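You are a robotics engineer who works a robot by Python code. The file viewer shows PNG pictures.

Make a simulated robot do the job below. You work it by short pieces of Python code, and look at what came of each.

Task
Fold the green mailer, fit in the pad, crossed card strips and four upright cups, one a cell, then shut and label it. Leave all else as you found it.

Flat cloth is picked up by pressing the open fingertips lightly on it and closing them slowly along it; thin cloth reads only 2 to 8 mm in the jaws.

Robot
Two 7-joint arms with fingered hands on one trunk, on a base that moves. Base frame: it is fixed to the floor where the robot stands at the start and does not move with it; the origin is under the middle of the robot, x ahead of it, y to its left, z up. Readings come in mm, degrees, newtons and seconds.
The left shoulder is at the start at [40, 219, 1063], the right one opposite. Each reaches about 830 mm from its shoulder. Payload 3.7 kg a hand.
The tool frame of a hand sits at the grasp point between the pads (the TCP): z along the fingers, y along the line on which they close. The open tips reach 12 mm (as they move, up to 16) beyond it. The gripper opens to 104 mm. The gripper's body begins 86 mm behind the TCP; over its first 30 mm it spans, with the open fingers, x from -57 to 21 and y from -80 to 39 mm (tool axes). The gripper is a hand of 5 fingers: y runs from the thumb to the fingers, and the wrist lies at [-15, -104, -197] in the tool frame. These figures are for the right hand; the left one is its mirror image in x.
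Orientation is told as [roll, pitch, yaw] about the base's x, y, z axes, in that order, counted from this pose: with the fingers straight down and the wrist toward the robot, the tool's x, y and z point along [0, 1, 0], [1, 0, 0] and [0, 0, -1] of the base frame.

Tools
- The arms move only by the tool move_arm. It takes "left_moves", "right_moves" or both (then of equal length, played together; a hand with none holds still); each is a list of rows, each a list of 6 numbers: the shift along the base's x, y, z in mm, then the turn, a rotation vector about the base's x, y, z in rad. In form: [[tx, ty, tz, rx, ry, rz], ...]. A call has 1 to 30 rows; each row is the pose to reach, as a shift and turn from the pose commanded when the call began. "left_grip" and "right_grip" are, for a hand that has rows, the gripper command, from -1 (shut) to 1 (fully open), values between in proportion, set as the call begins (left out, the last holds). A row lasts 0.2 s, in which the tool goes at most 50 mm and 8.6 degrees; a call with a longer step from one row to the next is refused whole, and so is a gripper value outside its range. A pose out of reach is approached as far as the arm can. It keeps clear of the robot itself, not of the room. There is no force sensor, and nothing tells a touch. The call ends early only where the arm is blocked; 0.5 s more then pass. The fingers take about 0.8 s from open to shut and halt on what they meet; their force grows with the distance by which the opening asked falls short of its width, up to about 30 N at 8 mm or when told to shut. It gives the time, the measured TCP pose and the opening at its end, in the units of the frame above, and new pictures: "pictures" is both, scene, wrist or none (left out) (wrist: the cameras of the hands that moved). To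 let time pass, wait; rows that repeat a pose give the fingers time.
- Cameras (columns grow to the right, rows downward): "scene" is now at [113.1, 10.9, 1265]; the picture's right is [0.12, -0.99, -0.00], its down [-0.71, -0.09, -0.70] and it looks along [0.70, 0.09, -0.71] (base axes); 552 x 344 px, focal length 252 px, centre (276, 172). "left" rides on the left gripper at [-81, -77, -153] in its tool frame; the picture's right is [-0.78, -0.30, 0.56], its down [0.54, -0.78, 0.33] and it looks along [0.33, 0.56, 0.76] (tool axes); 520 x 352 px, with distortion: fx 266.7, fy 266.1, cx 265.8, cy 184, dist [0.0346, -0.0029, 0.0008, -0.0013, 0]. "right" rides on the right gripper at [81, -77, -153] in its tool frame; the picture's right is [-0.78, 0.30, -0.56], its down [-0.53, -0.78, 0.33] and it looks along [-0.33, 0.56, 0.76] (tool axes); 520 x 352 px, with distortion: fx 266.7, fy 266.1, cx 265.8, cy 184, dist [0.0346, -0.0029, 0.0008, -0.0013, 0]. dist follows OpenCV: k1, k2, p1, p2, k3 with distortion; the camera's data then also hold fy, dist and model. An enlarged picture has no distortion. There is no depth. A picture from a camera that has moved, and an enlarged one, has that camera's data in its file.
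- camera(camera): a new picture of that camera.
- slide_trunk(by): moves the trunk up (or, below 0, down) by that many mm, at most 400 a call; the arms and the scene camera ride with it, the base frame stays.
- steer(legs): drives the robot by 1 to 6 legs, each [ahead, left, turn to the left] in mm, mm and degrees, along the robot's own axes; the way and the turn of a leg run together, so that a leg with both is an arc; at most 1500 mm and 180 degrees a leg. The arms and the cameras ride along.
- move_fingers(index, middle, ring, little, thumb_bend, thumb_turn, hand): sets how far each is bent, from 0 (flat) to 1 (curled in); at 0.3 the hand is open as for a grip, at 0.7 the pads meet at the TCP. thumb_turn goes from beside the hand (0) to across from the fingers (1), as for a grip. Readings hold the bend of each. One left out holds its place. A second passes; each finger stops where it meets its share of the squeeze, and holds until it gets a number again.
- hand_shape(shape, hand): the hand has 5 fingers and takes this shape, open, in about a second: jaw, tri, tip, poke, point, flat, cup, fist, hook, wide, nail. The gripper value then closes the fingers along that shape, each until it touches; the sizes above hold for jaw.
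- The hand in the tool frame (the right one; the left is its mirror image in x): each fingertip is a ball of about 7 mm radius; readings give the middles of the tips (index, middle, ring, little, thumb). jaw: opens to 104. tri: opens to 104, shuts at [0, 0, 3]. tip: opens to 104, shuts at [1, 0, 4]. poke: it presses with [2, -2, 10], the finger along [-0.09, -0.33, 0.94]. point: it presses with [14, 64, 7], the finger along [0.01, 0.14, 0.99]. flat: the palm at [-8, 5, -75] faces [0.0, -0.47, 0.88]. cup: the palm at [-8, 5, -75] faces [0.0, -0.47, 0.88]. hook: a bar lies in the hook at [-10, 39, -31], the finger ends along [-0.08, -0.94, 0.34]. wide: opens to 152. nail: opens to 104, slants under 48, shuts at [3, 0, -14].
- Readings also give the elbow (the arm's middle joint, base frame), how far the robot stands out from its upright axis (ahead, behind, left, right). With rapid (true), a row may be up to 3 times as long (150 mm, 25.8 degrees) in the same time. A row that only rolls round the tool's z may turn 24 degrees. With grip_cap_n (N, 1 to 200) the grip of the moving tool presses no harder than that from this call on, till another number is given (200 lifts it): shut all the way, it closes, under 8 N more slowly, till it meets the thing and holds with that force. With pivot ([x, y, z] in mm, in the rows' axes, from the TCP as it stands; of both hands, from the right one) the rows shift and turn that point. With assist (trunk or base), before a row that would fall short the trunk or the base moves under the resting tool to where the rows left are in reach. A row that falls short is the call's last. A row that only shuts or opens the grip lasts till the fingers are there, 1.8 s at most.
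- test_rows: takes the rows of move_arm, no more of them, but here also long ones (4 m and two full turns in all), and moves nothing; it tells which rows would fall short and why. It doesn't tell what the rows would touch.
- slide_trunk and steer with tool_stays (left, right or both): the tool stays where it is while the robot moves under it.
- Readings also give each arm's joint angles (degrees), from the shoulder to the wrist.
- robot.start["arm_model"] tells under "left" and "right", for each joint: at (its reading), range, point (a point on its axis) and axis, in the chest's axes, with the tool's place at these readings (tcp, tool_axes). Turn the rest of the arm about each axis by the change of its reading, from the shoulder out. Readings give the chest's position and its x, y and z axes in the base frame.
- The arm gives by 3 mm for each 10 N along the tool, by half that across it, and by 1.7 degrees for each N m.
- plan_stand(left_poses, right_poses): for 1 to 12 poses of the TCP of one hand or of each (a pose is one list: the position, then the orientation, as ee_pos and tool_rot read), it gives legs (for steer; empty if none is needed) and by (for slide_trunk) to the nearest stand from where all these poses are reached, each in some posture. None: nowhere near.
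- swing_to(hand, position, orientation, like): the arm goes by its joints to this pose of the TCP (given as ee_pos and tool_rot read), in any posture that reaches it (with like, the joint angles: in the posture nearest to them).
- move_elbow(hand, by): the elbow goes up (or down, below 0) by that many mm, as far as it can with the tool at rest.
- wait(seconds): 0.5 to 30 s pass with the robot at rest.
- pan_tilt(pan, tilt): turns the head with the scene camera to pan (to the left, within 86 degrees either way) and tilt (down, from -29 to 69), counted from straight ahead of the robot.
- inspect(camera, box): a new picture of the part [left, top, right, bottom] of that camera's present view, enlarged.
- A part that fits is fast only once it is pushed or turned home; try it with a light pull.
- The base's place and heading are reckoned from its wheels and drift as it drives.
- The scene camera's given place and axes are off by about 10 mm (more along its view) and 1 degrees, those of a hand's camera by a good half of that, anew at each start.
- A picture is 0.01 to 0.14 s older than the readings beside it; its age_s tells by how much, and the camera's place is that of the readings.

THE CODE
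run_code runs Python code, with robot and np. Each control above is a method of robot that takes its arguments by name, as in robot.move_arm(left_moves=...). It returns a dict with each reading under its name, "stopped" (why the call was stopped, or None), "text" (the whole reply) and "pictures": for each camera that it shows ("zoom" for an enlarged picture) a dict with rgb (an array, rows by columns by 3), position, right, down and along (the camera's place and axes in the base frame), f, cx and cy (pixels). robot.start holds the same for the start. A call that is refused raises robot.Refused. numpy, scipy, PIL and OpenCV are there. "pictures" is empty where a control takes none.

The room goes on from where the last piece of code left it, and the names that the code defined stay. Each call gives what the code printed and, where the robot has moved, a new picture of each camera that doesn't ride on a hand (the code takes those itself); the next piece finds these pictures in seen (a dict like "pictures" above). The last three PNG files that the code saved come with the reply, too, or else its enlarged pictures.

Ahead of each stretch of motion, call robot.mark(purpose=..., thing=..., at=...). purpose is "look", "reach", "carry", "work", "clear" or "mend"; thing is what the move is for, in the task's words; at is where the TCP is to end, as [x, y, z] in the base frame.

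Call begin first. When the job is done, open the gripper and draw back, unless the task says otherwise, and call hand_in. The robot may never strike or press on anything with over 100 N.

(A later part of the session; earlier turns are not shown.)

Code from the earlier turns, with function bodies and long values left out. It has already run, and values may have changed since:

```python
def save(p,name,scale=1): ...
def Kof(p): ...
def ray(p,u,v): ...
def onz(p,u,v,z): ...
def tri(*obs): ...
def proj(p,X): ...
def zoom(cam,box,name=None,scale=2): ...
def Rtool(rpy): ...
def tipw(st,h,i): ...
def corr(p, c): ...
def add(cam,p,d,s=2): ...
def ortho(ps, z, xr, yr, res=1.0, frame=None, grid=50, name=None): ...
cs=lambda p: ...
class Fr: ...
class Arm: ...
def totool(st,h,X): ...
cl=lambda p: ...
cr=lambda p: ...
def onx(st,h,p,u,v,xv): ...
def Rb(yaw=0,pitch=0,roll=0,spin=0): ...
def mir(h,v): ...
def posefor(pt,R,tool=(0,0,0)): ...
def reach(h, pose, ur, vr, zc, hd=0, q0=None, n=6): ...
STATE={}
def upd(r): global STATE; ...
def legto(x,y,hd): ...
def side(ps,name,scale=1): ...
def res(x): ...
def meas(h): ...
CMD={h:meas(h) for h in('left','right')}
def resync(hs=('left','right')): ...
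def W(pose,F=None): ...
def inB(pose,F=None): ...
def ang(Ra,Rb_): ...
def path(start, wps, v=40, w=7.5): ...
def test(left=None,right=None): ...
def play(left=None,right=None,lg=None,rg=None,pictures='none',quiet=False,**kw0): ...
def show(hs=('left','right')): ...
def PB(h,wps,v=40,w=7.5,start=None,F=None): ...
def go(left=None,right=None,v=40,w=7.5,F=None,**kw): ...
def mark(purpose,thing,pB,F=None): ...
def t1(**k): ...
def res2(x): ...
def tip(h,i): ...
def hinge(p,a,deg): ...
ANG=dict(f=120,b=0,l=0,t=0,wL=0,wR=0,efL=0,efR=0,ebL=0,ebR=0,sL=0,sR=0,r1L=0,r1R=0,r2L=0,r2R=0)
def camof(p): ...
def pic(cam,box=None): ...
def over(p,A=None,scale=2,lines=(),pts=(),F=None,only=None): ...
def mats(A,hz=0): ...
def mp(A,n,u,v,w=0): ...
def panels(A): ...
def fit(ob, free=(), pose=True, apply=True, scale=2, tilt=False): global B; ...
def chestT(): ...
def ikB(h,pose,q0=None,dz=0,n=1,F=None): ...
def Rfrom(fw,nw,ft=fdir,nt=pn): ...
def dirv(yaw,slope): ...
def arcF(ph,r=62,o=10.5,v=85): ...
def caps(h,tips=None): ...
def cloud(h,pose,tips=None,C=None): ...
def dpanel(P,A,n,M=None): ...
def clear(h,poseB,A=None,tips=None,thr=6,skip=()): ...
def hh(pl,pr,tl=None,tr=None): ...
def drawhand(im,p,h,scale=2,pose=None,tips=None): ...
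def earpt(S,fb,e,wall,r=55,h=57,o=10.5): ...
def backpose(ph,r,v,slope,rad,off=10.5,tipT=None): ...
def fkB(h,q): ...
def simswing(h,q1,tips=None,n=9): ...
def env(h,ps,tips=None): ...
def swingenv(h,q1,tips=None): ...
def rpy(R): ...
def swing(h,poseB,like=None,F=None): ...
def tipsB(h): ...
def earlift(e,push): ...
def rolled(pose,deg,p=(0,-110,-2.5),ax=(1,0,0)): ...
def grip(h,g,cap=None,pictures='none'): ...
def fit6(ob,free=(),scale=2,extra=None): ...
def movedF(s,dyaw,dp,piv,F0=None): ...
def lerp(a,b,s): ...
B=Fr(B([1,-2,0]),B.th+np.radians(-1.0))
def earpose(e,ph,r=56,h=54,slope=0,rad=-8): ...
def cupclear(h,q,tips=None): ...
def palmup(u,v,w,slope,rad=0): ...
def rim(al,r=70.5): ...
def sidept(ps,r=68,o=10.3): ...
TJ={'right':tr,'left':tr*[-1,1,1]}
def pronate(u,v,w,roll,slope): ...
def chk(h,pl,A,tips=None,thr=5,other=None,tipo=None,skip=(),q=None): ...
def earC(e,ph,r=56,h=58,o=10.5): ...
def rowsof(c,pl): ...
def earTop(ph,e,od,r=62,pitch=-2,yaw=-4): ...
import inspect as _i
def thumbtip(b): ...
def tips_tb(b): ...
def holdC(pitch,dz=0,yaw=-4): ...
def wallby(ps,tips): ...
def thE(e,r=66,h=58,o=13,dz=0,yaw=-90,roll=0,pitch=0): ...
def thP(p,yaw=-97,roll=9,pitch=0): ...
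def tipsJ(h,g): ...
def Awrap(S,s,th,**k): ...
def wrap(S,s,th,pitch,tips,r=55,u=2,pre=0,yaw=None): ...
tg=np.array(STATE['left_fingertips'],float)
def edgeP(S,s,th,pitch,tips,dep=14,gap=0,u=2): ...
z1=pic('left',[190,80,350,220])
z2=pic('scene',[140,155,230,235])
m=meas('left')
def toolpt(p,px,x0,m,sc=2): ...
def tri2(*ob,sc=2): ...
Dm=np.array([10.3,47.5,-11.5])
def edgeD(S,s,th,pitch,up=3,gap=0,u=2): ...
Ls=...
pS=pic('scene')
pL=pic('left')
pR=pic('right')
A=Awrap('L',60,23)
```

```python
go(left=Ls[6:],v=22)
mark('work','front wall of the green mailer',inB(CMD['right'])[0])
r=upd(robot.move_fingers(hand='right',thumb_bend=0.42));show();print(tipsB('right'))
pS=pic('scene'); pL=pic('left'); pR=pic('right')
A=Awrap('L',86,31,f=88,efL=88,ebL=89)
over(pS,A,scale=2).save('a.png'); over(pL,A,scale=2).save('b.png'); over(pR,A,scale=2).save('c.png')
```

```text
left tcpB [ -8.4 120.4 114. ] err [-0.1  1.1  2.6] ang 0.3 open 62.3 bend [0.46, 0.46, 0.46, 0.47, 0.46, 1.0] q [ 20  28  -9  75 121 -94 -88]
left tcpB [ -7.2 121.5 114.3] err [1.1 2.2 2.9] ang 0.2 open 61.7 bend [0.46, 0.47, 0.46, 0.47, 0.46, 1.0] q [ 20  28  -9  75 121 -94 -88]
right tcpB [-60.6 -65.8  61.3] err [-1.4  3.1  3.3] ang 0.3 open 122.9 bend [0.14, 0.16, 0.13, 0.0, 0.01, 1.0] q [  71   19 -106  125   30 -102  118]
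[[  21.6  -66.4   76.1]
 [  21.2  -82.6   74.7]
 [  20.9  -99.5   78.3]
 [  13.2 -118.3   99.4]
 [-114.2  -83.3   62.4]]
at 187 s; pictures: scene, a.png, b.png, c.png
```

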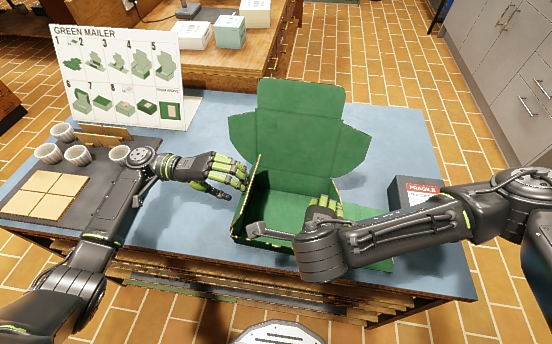

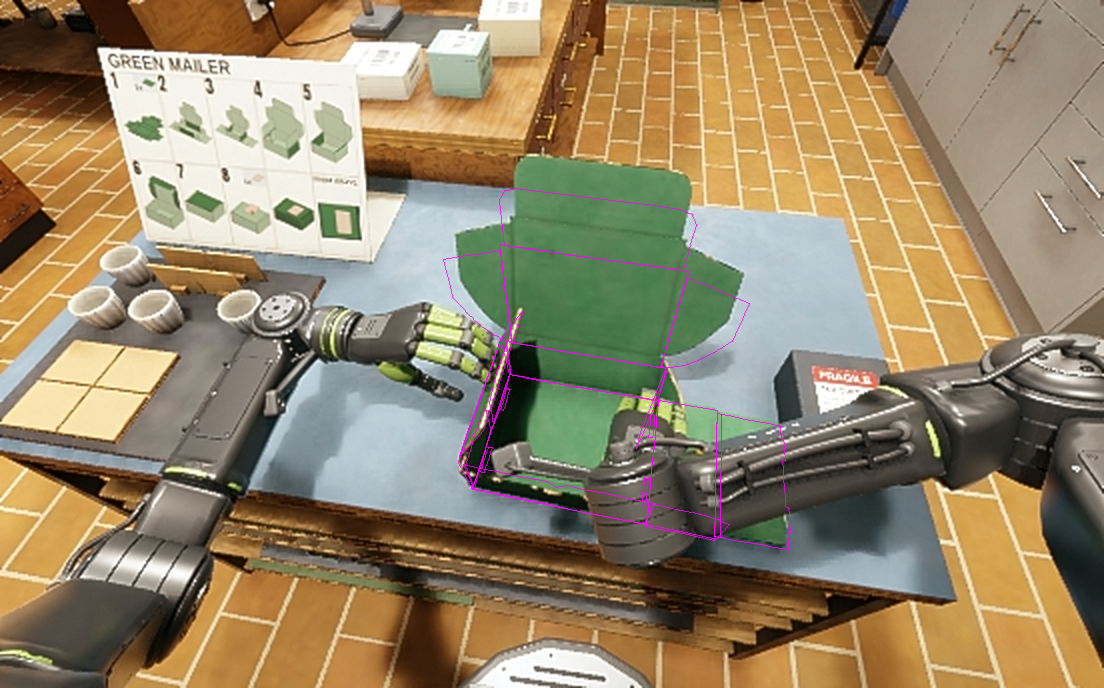

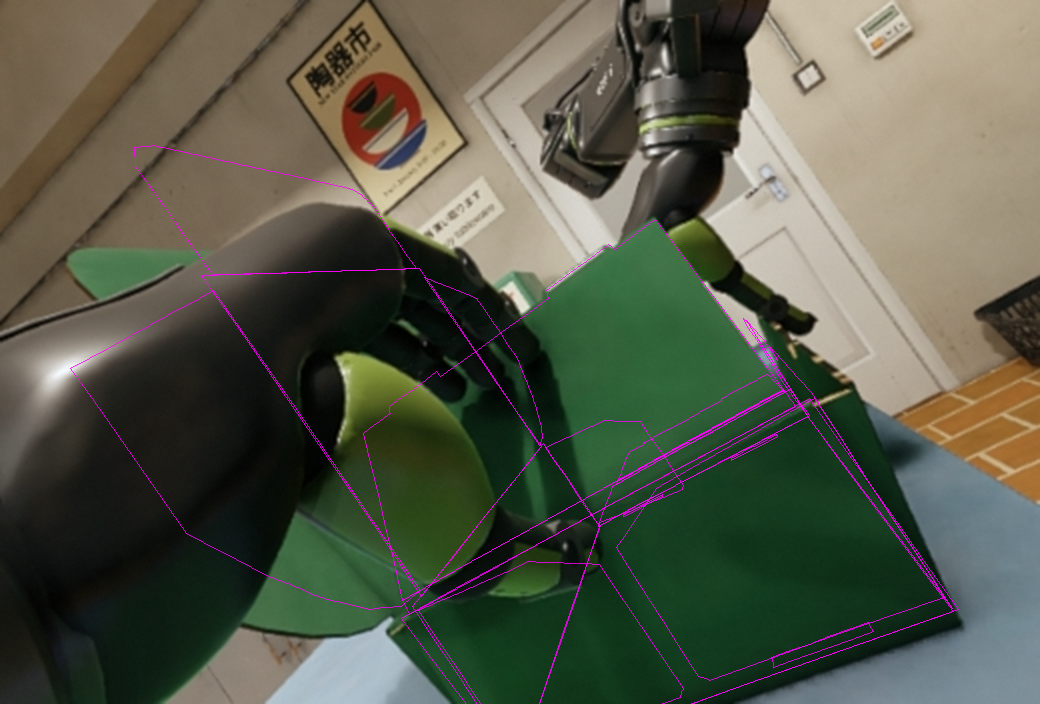

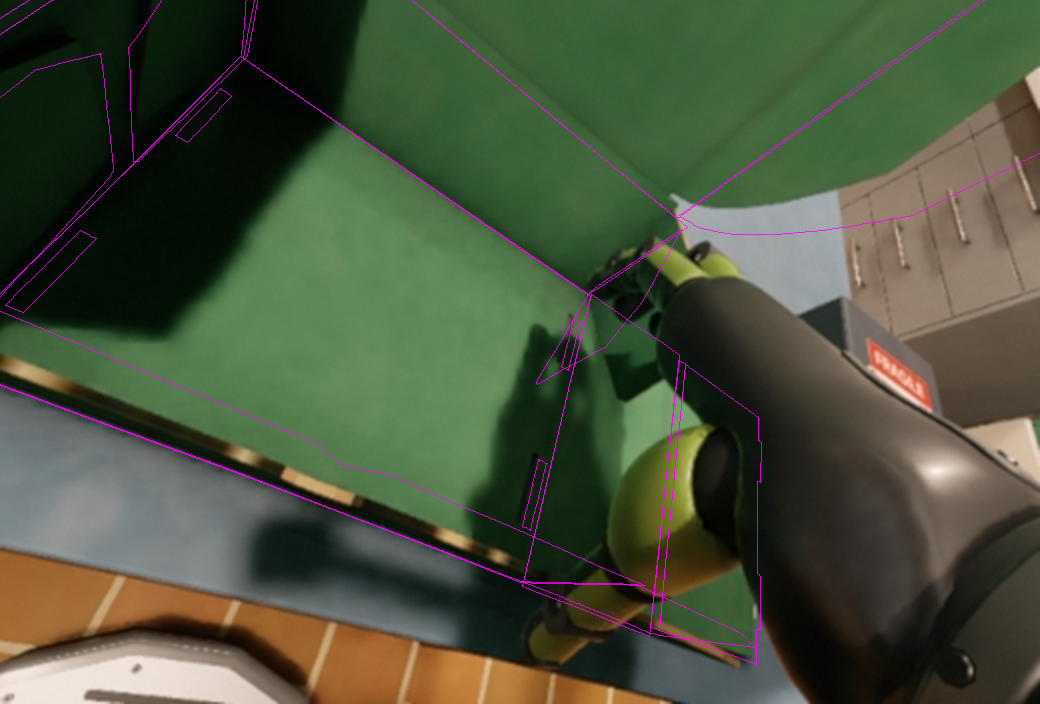

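```python
print(STATE['text'][:1500])
print(B.inv(np.array(STATE['left_elbow'])),B.inv(np.array(STATE['right_elbow'])))
for h in ('left','right'):
    p0=robot.camera(camera=h)['pictures'][h];ps=CMD[h];print(h,B.R.T@(np.array(p0['position'])-(ps[0]+ps[1]@np.array([-81 if h=='left' else 81,-77,-153]))))
pS=pic('scene'); pL=pic('left'); pR=pic('right')
z=pic('scene',[205,135,375,270])
A=Awrap('L',86,31,f=80,efL=88,ebL=89,b=76,ebR=62)
over(z,A,scale=2).save('a.png'); over(pL,A,scale=2).save('b.png')
im=np.asarray(pR['rgb']).astype(float);p2=dict(pR);p2['rgb']=(255*(im/255)**.5).astype(np.uint8);over(p2,A,scale=2).save('c.png')
```

```text
clock: 186.6
left_ee_pos: [634.1, 38.8, 916.7]
left_tool_rot: [0.3, -54.1, -76.5]
left_opening: 61.7
left_shape: jaw
left_bend: [0.46, 0.47, 0.46, 0.47, 0.46, 1.0]
left_fingertips: [[-5.7, 37.7, 3.4], [11.9, 36.9, 3.8], [28.8, 38.1, 0.3], [41.5, 39.5, -11.6], [-0.9, -38.9, 3.2]]
left_joint angles: [20.0, 28.2, -9.4, 75.0, 120.8, -93.7, -87.8]
left_elbow: [318.2, 155.7, 955.7]
right_ee_pos: [627.1, -155.9, 863.7]
right_tool_rot: [-0.2, 0.0, 9.2]
right_opening: 122.9
right_shape: fingers
right_bend: [0.14, 0.16, 0.13, 0.0, 0.01, 1.0]
right_fingertips: [[6.0, 82.0, -14.8], [-10.1, 82.9, -13.3], [-27.0, 84.0, -16.9], [-46.5, 77.8, -37.9], [-21.8, -52.0, -1.0]]
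right_joint angles: [70.8, 19.2, -106.3, 125.3, 29.8, -101.7, 118.5]
right_elbow: [694.2, -426.1, 1110.7]
trunk travel left (down, up): [-449.0, 23.0]
robot x, y, heading: [285.1, -237.1, 18.6]
stands out: [490.0, 307.0, 434.0, 371.0]
chest position: [289.4, -237.0, 1211.6]
chest axes: [[0.9475, 0.3198, -0.0016], [-0.3198, 0.9475, -0.0014], [0.0011, 0.0018, 1.0]]
head pan, tilt: [8.1, 52.0]
[-285.98  310.65  153.32] [ -60.14 -344.23  308.32]
left [-0.59  0.95  2.15]
right [0.16 3.49 1.02]
at 187 s; pictures: a.png, b.png, c.png
```

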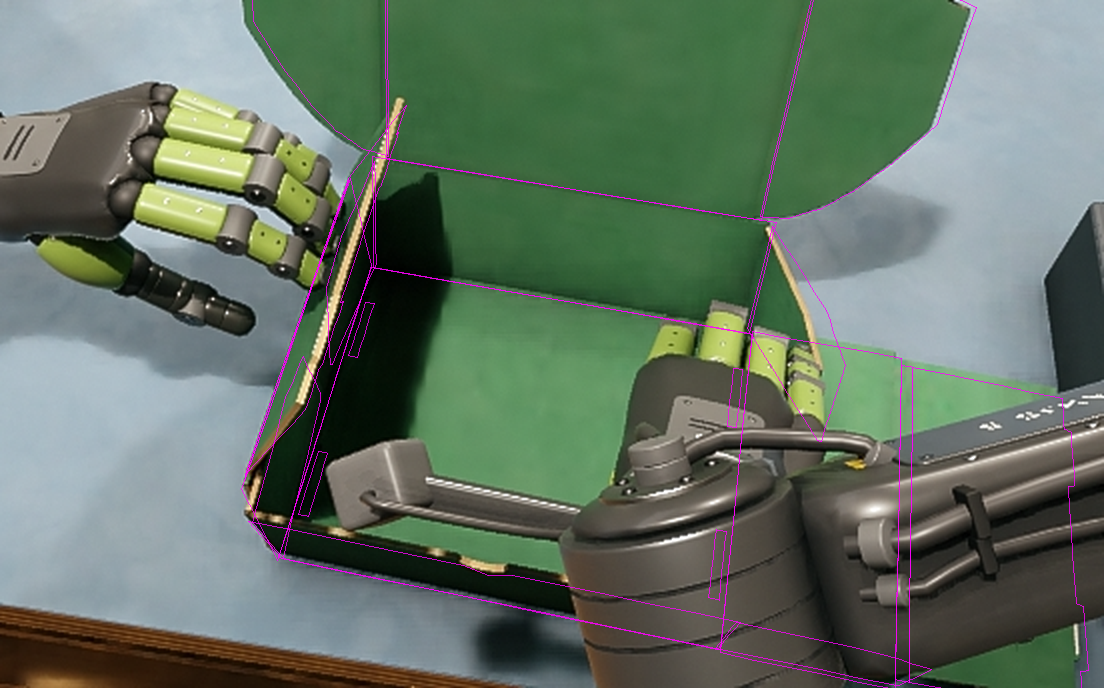

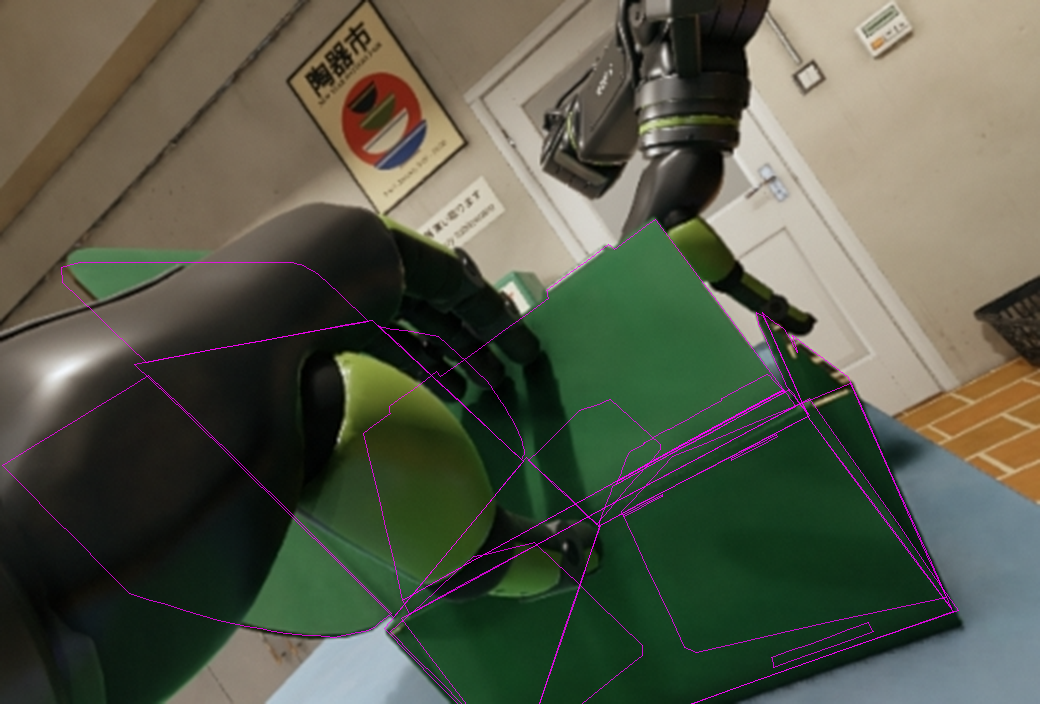

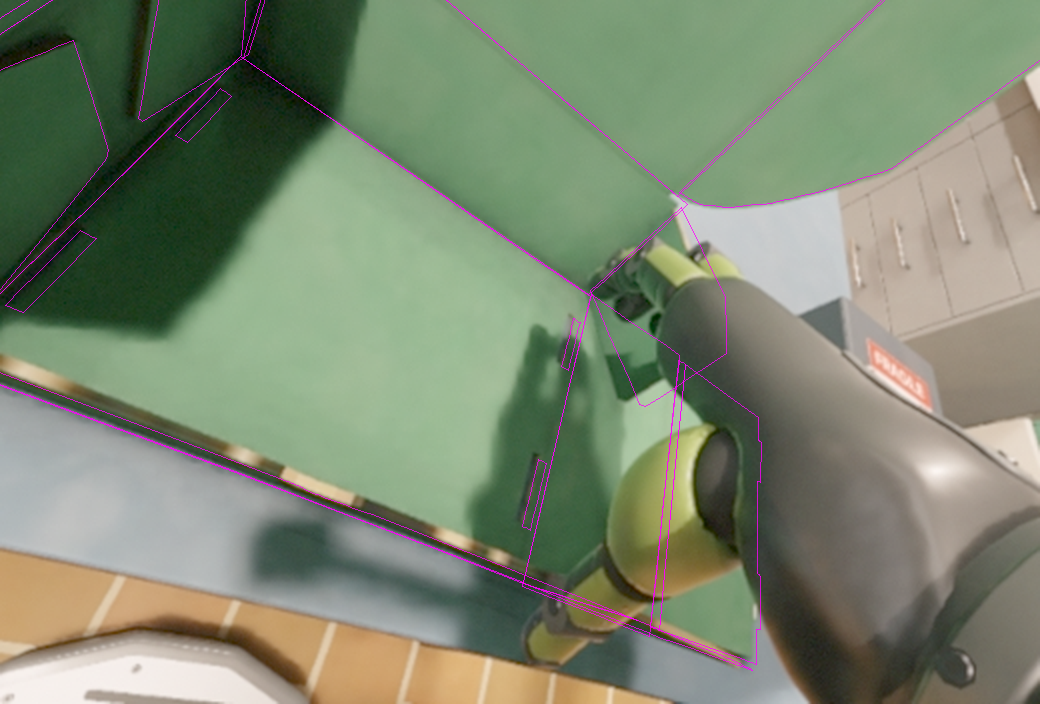

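```python
ANG.update(Awrap('L',86,31,f=80,efL=89,ebL=89,b=77,ebR=72))
def wrap2(S,s,th,tips,r=56,gap=0,u=2,pmax=55):
    # finger on the inner panel, thumb on the outer wall
    sg=1 if S=='L' else -1;A=Awrap(S,s,th);pt=mp(A,'in'+S,u,sg*(191.5+r),-9.8);M=np.linalg.inv(mats(A)['side'+S])
    for p in np.arange(pmax,-12,-.5):
        ps=posefor(pt,Rb(-90*sg,p),tips[1]);t=ps[0]+ps[1]@tips[4];loc=M[:3,:3]@t+M[:3,3]
        if -loc[2]-9.8>=gap: break
    return ps,p,t,-loc[2]-9.8
Lw2=[]
for s,th,r,pm in [(88,45,56,52),(89,60,56,47),(90,75,56,40),(90,90,56,30),(90,105,56,25),(90,120,58,20),(90,130,64,15)]:
    ps,p,t,g=wrap2('L',s,th,tg,r,0,2,pm);Lw2.append(ps);print(s,th,p,ps[0].round(1),'tip',(ps[0]+ps[1]@tg[1]).round(),'thumb',t.round(),round(g,1),clear('left',ps,Awrap('L',s,th),tg,3),hh(ps,inB(meas('right')),tg,None))
t1(left=PB('left',Lw2,v=14))
```

```text
88 45 52.0 [ -8.3 102.6 104.5] tip [  2.  76. 132.] thumb [ -9. 124.  73.] 5.4 ['inL-t0 -1', 'inL-t1 -0'] t0-palm 115
89 60 44.0 [-8.3 92.1 97.7] tip [  2.  62. 121.] thumb [ -9. 118.  69.] 0.4 ['sideL-t4 0', 'inL-t0 -1', 'inL-t1 -0'] t0-palm 103
90 75 32.5 [-8.3 85.5 90.5] tip [  2.  51. 108.] thumb [ -9. 116.  68.] 0.1 ['efL-t4 3', 'sideL-t4 -0', 'inL-t0 -1', 'inL-t1 -0'] t0-palm 95
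90 90 24.0 [-8.3 82.6 81. ] tip [ 2. 46. 93.] thumb [ -9. 117.  63.] 0.2 ['efL-t4 3', 'sideL-t4 0', 'inL-t0 -1', 'inL-t1 -0', 'inL-t2 3'] f1-f0 93
90 105 22.0 [-8.3 81.9 66.9] tip [ 2. 45. 78.] thumb [ -9. 116.  50.] 0.1 ['efL-t4 2', 'sideL-t4 -0', 'inL-t0 -1', 'inL-t1 -0', 'inL-t2 3'] f1-f0 92
90 120 20.0 [-8.3 83.3 52. ] tip [ 2. 46. 61.] thumb [ -9. 118.  37.] 2.1 ['sideL-t4 2', 'inL-t0 -1', 'inL-t1 -0', 'inL-t2 2'] f1-f0 92
90 130 15.0 [-8.3 83.5 41.7] tip [ 2. 46. 48.] thumb [ -9. 120.  30.] 3.5 ['inL-t0 -1', 'inL-t1 -0', 'inL-t2 2'] f1-f0 89
every row is in reach
at 187 s; pictures: scene
```

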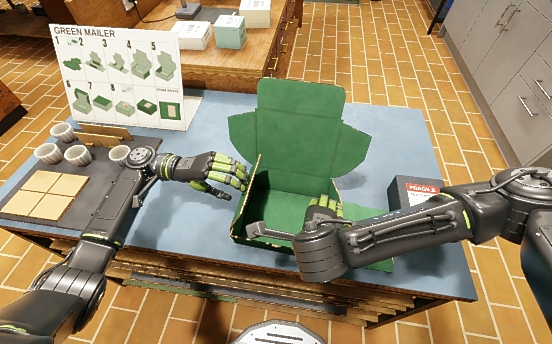

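```python
dE=np.array([0,-.5,-1.5])
Lw2=[(p[0]+dE,p[1]) for p in Lw2]
mark('work','left inner wall of the green mailer',Lw2[-1][0])
go(left=Lw2[:3],v=14,w=6)
show(['right'])
pS=pic('scene'); pL=pic('left'); pR=pic('right')
z=pic('scene',[205,135,375,270])
A=Awrap('L',90,75)
def gam(p,g=.55):
    q=dict(p);q['rgb']=(255*(np.asarray(p['rgb'])/255.)**g).astype(np.uint8);return q
over(z,A,scale=2).save('a.png'); over(gam(pL),A,scale=2).save('b.png'); over(gam(pR),A,scale=2).save('c.png')
```

```text
left tcpB [-8.5 87.1 92.6] err [-0.2  2.1  3.7] ang 0.3 open 61.9 bend [0.47, 0.47, 0.46, 0.47, 0.45, 0.99] q [ 22  32 -19  90 104 -83 -76]
right tcpB [-61.1 -66.1  61.4] err [-1.9  2.9  3.4] ang 0.3 open 119.5 bend [0.14, 0.16, 0.13, 0.0, 0.0, 1.0] q [  71   19 -106  125   30 -102  118]
at 188 s; pictures: scene, a.png, b.png, c.png
```

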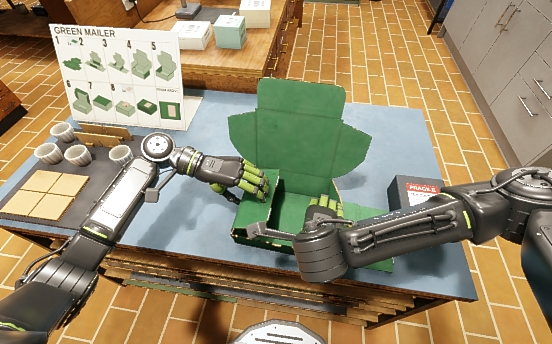

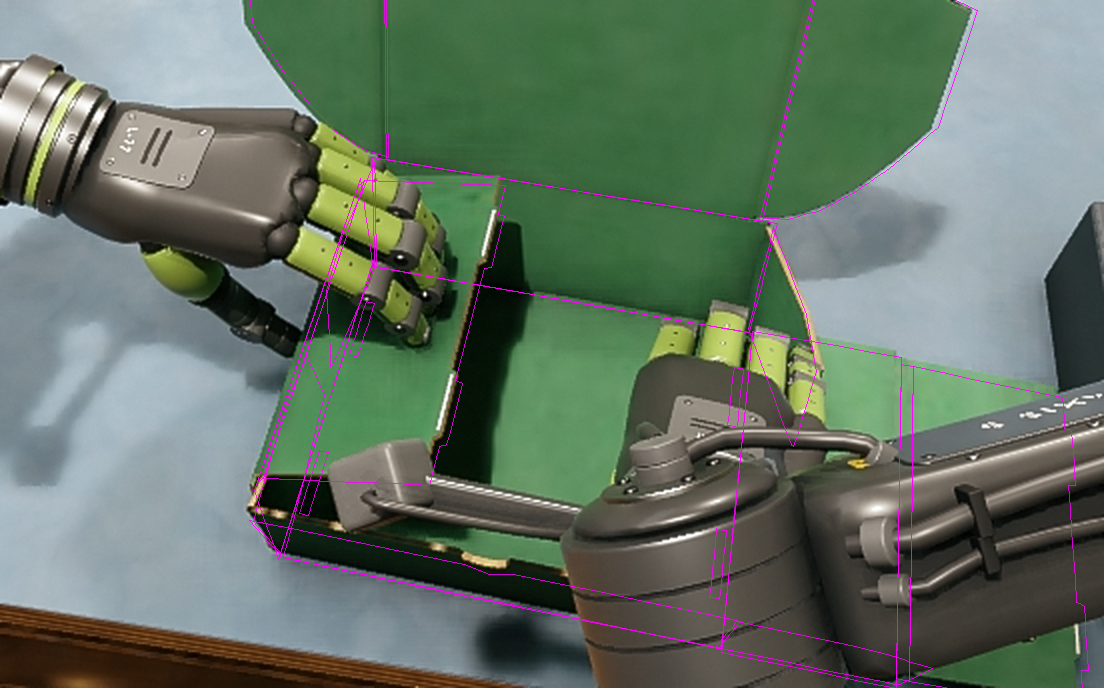

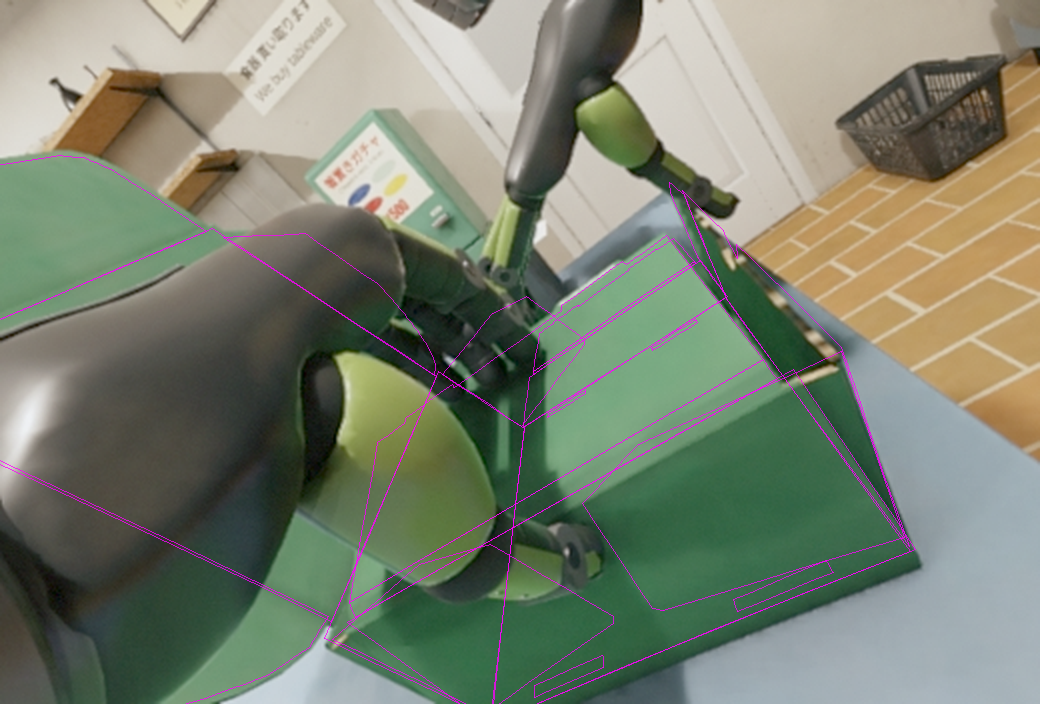

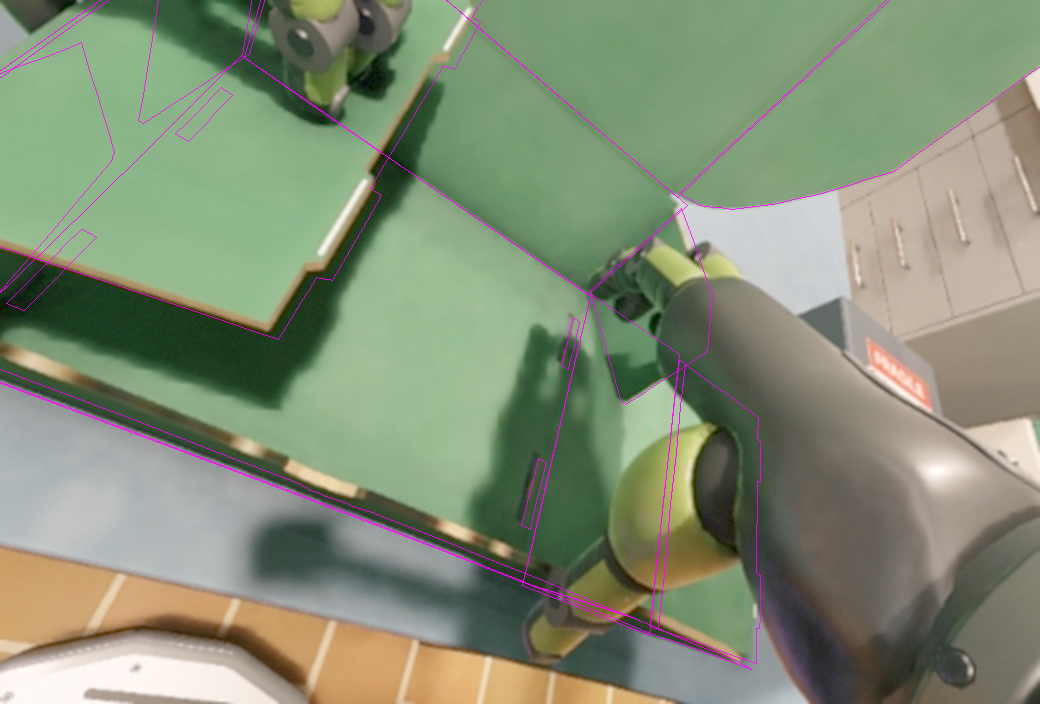

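```python
dE=np.array([0,-1.8,-3.2])
def tipsJ(h,g):
    s=(1-g)/2; o=TJ['right']; c=np.array([[6,7,4],[-11,7,4],[-27,8,0],[-42,10,-12],[0,-8,3.]])
    t=o+(c-o)*s
    return t*[-1,1,1] if h=='left' else t
Lw3=[]
for s,th,r,pm in [(90,90,56,30),(90,105,56,25),(90,120,57,21),(90,130,58,18)]:
    ps,p,t,g=wrap2('L',s,th,tg,r,0,2,pm);Lw3.append((ps[0]+dE,ps[1]));print(s,th,p,ps[0].round(1),t.round(),round(g,1))
go(left=Lw3,v=14,w=6)
show(['right'])
pS=pic('scene'); pL=pic('left'); pR=pic('right')
z=pic('scene',[205,135,375,270])
A=Awrap('L',88,133)
over(z,A,scale=2).save('a.png'); over(gam(pL),A,scale=2).save('b.png'); over(gam(pR),A,scale=2).save('c.png')
```

```text
90 90 24.0 [-8.3 82.6 81. ] [ -9. 117.  63.] 0.2
90 105 22.0 [-8.3 81.9 66.9] [ -9. 116.  50.] 0.1
90 120 21.0 [-8.3 84.  51.9] [ -9. 119.  36.] 2.5
90 130 18.0 [-8.3 87.7 43.6] [ -9. 123.  30.] 7.0
left tcpB [-6.  83.5 54.8] err [ 2.3 -2.4 14.4] ang 1.7 open 65.1 bend [0.45, 0.43, 0.47, 0.5, 0.45, 1.0] q [ 24  32 -26  92  92 -80 -71]
right tcpB [-61.7 -67.6  60.3] err [-2.5  1.3  2.3] ang 0.2 open 118.8 bend [0.14, 0.16, 0.13, 0.0, 0.0, 1.0] q [  71   19 -106  125   30 -102  118]
at 190 s; pictures: scene, a.png, b.png, c.png
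```

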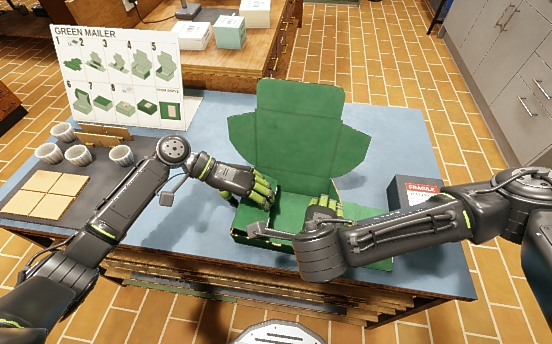

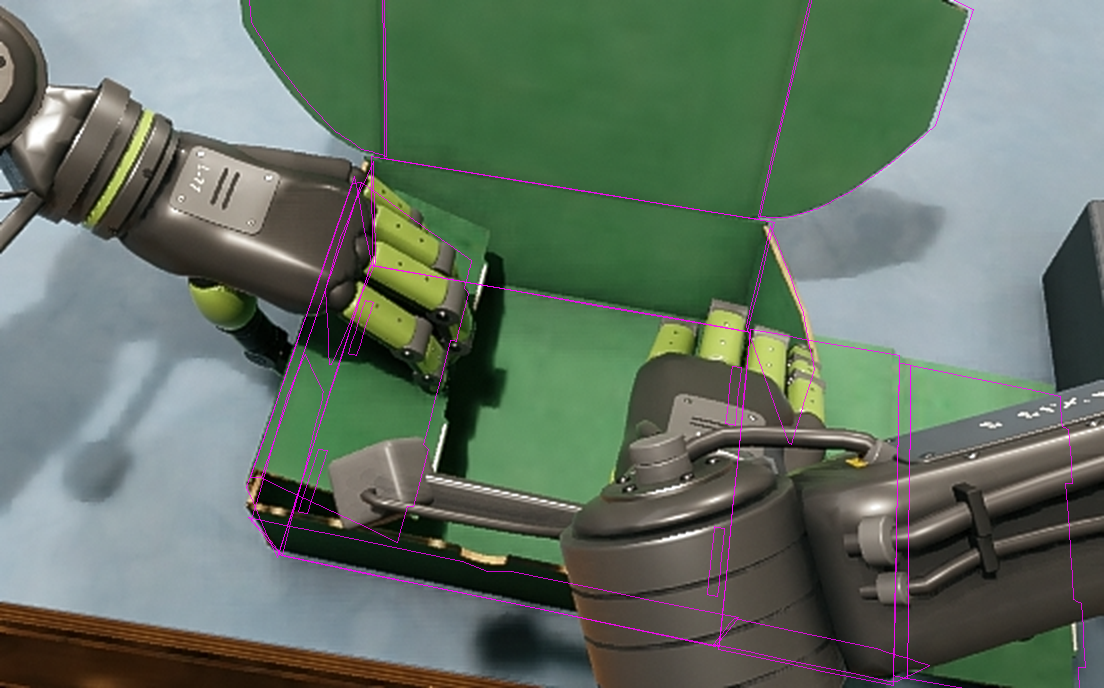

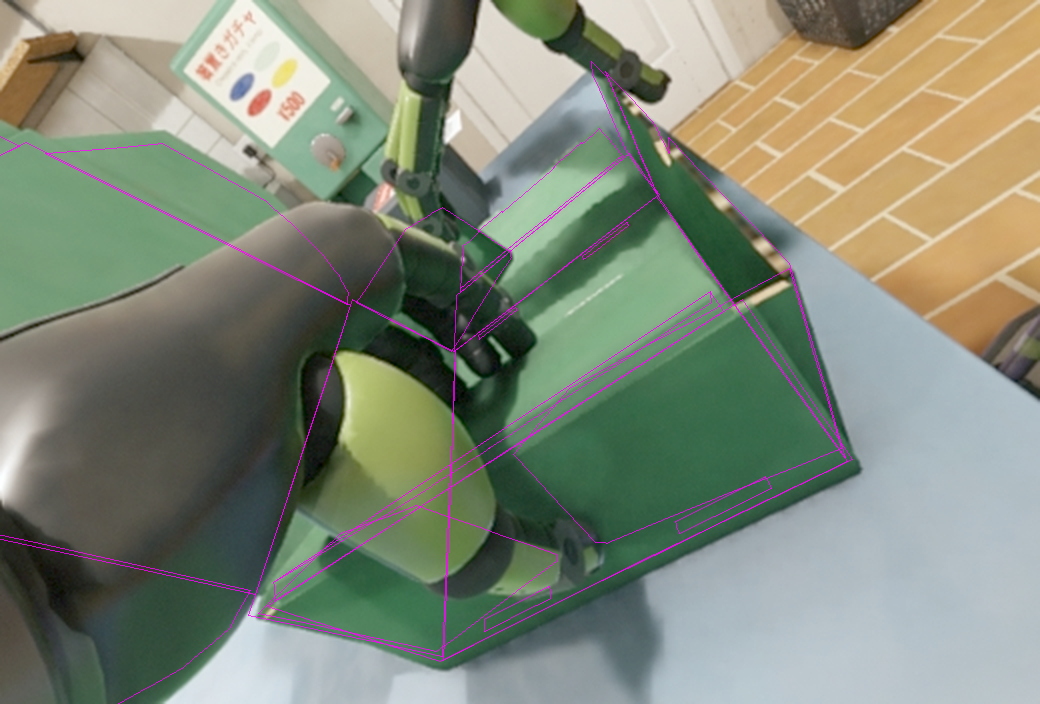

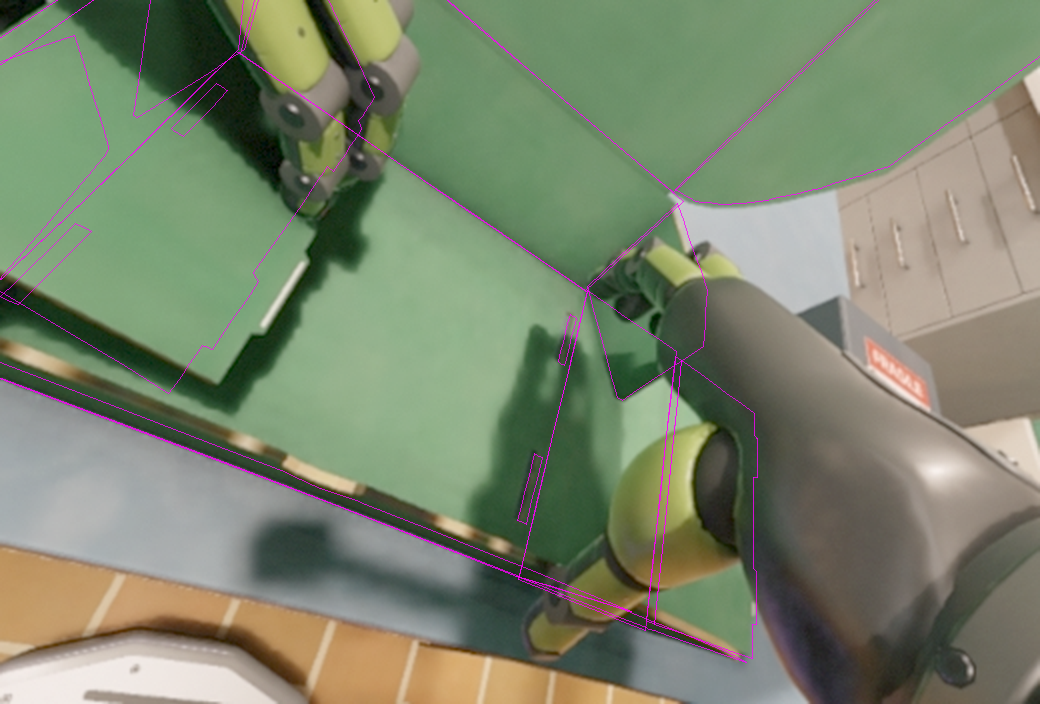

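```python
ANG.update(Awrap('L',88,110))
fit([(pR,'inL',(-80,267.7,-2.8),(218,382)),(z,'inL',(80,267.7,-2.8),(489,230)),(pL,'sideL',(-87.5,185.5,-2.8),(733,316)),(pL,'front',(-164.3,105,-2.8),(793,283)),(pR,'inL',(-62,267.7,-2.8),(250,337)),(z,'wingR',(300,-165),(967,8))],free=('sL','r2L','f','b'),pose=False)
print(tipsB('left'));print(clear('left',inB(meas('left')),ANG,None,8));print(STATE['left_fingertips'])
z1=pic('left',[330,110,440,240]);z2=pic('left',[110,250,230,345]);z3=pic('scene',[232,215,272,255]);z4=pic('scene',[245,160,290,200])
side([over(gam(z1),None,1.6),over(gam(z2),None,1.6)],'a.png');side([over(gam(z3),None,1.5),over(gam(z4),None,1.5)],'b.png')
over(gam(pic('right',[0,0,260,200])),ANG,2,only=['inL','ef','eb']).save('c.png')
```

```text
shift [0. 0.] turn 0.0 {'sL': np.float64(86.8), 'r2L': np.float64(60.6), 'f': np.float64(83.0), 'b': np.float64(76.5)} res [1.9 4.  8.9 8.7 1.3 3.2]
[[-12.1  44.1  65. ]
 [  5.1  42.5  66.5]
 [ 22.1  48.1  67.2]
 [ 35.3  54.   78.1]
 [ -5.2 118.2  40.1]]
['efL-t4 4', 'sideL-t4 -1', 'inL-t0 -3', 'inL-t1 -1', 'inL-t2 -2', 'inL-t3 6']
[[-5.9, 40.6, 3.2], [11.3, 42.5, 2.7], [28.3, 37.4, 0.5], [41.7, 35.3, -11.5], [0.5, -37.6, 2.5]]
at 190 s; pictures: a.png, b.png, c.png
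```

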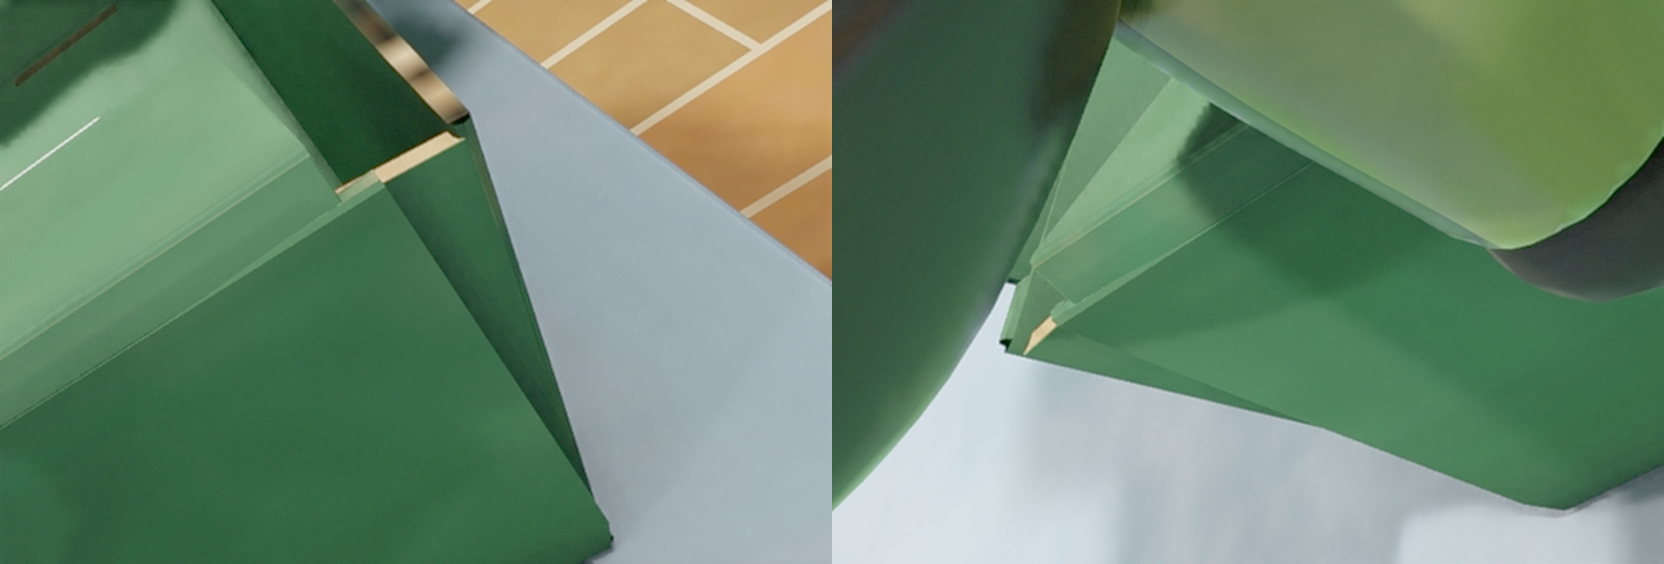

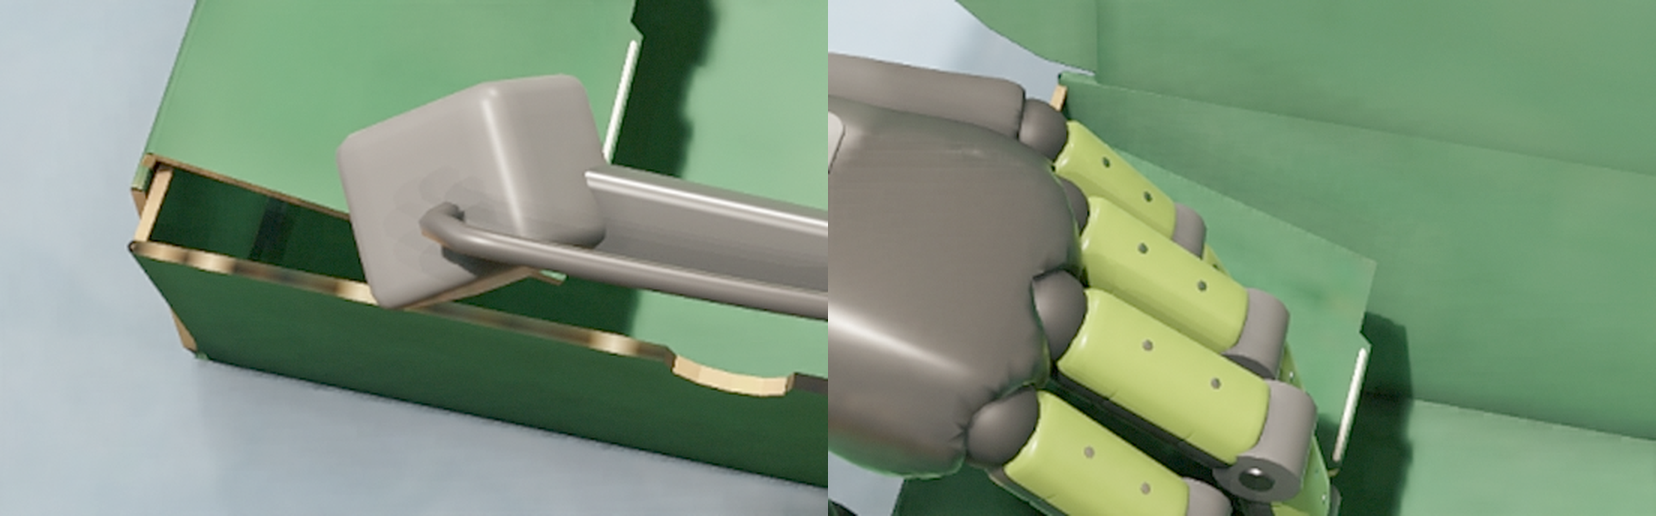

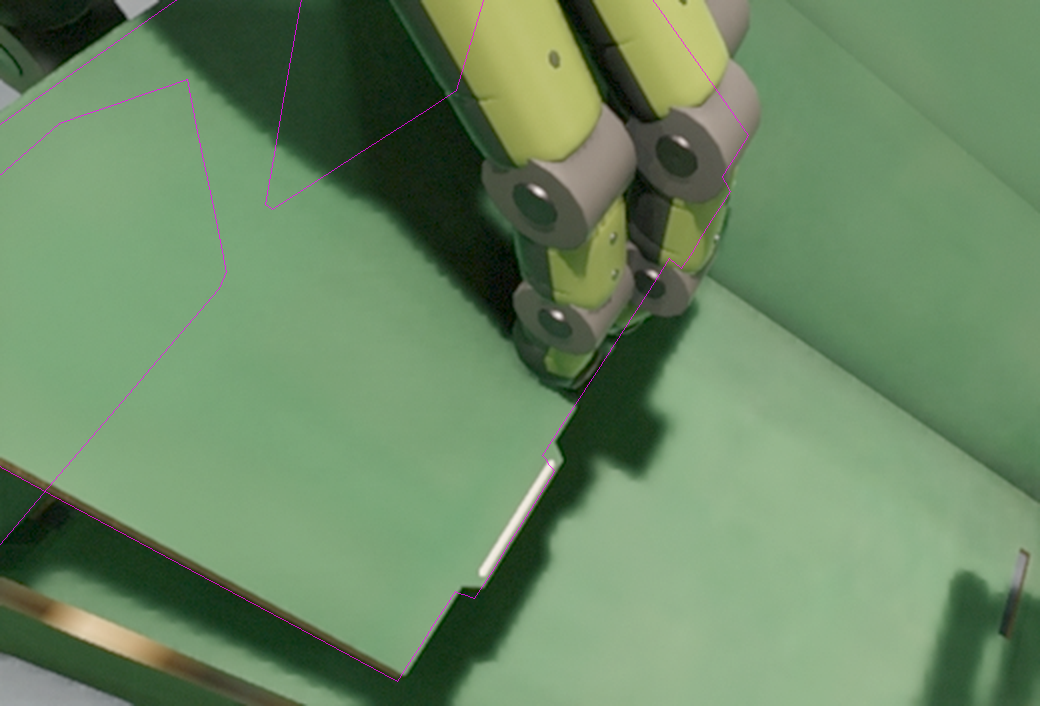

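```python
ps,p,t,g=wrap2('L',90,99,tg,56,0,2,24);Le=(ps[0]+dE,ps[1]);print(Le[0],p)
mark('mend','left inner wall of the green mailer',Le[0])
go(left=[Le],v=14)
mark('mend','back wall of the green mailer',inB(CMD['right'])[0])
r=upd(robot.move_fingers(hand='right',index=0.04,middle=0.04,ring=0.04));show();print(STATE['right_fingertips']);print(tipsB('right'))
pS=pic('scene'); pL=pic('left'); pR=pic('right')
z=pic('scene',[205,135,375,270])
A=Awrap('L',89,99)
over(z,A,scale=2).save('a.png'); over(gam(pL),A,scale=2).save('b.png'); over(gam(pR),A,scale=2,pts=[tipw(STATE,'right',i) for i in range(5)]).save('c.png')
```

```text
[-8.3  80.04 69.87] 22.0
left tcpB [-6.7 80.7 72.2] err [1.6 0.7 2.3] ang 0.4 open 60.7 bend [0.47, 0.46, 0.49, 0.5, 0.47, 1.0] q [ 24  32 -25  94  94 -81 -70]
left tcpB [-6.3 80.5 72.3] err [2.  0.5 2.4] ang 0.4 open 61.4 bend [0.47, 0.46, 0.5, 0.5, 0.46, 1.0] q [ 24  32 -25  94  94 -81 -70]
right tcpB [-60.3 -67.   59.3] err [-1.1  1.9  1.3] ang 0.2 open 109.8 bend [0.03, 0.1, 0.04, 0.0, 0.06, 1.0] q [  71   19 -106  126   30 -102  119]
[[11.4, 93.6, -20.8], [-10.7, 91.5, -9.4], [-32.3, 94.1, -20.4], [-46.5, 77.8, -37.9], [-13.9, -26.7, 2.9]]
[[  33.9  -63.    80.3]
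 [  30.   -84.9   68.9]
 [  30.9 -106.6   79.9]
 [  13.5 -119.5   97.4]
 [ -88.   -78.8   56.4]]
at 192 s; pictures: scene, a.png, b.png, c.png
```

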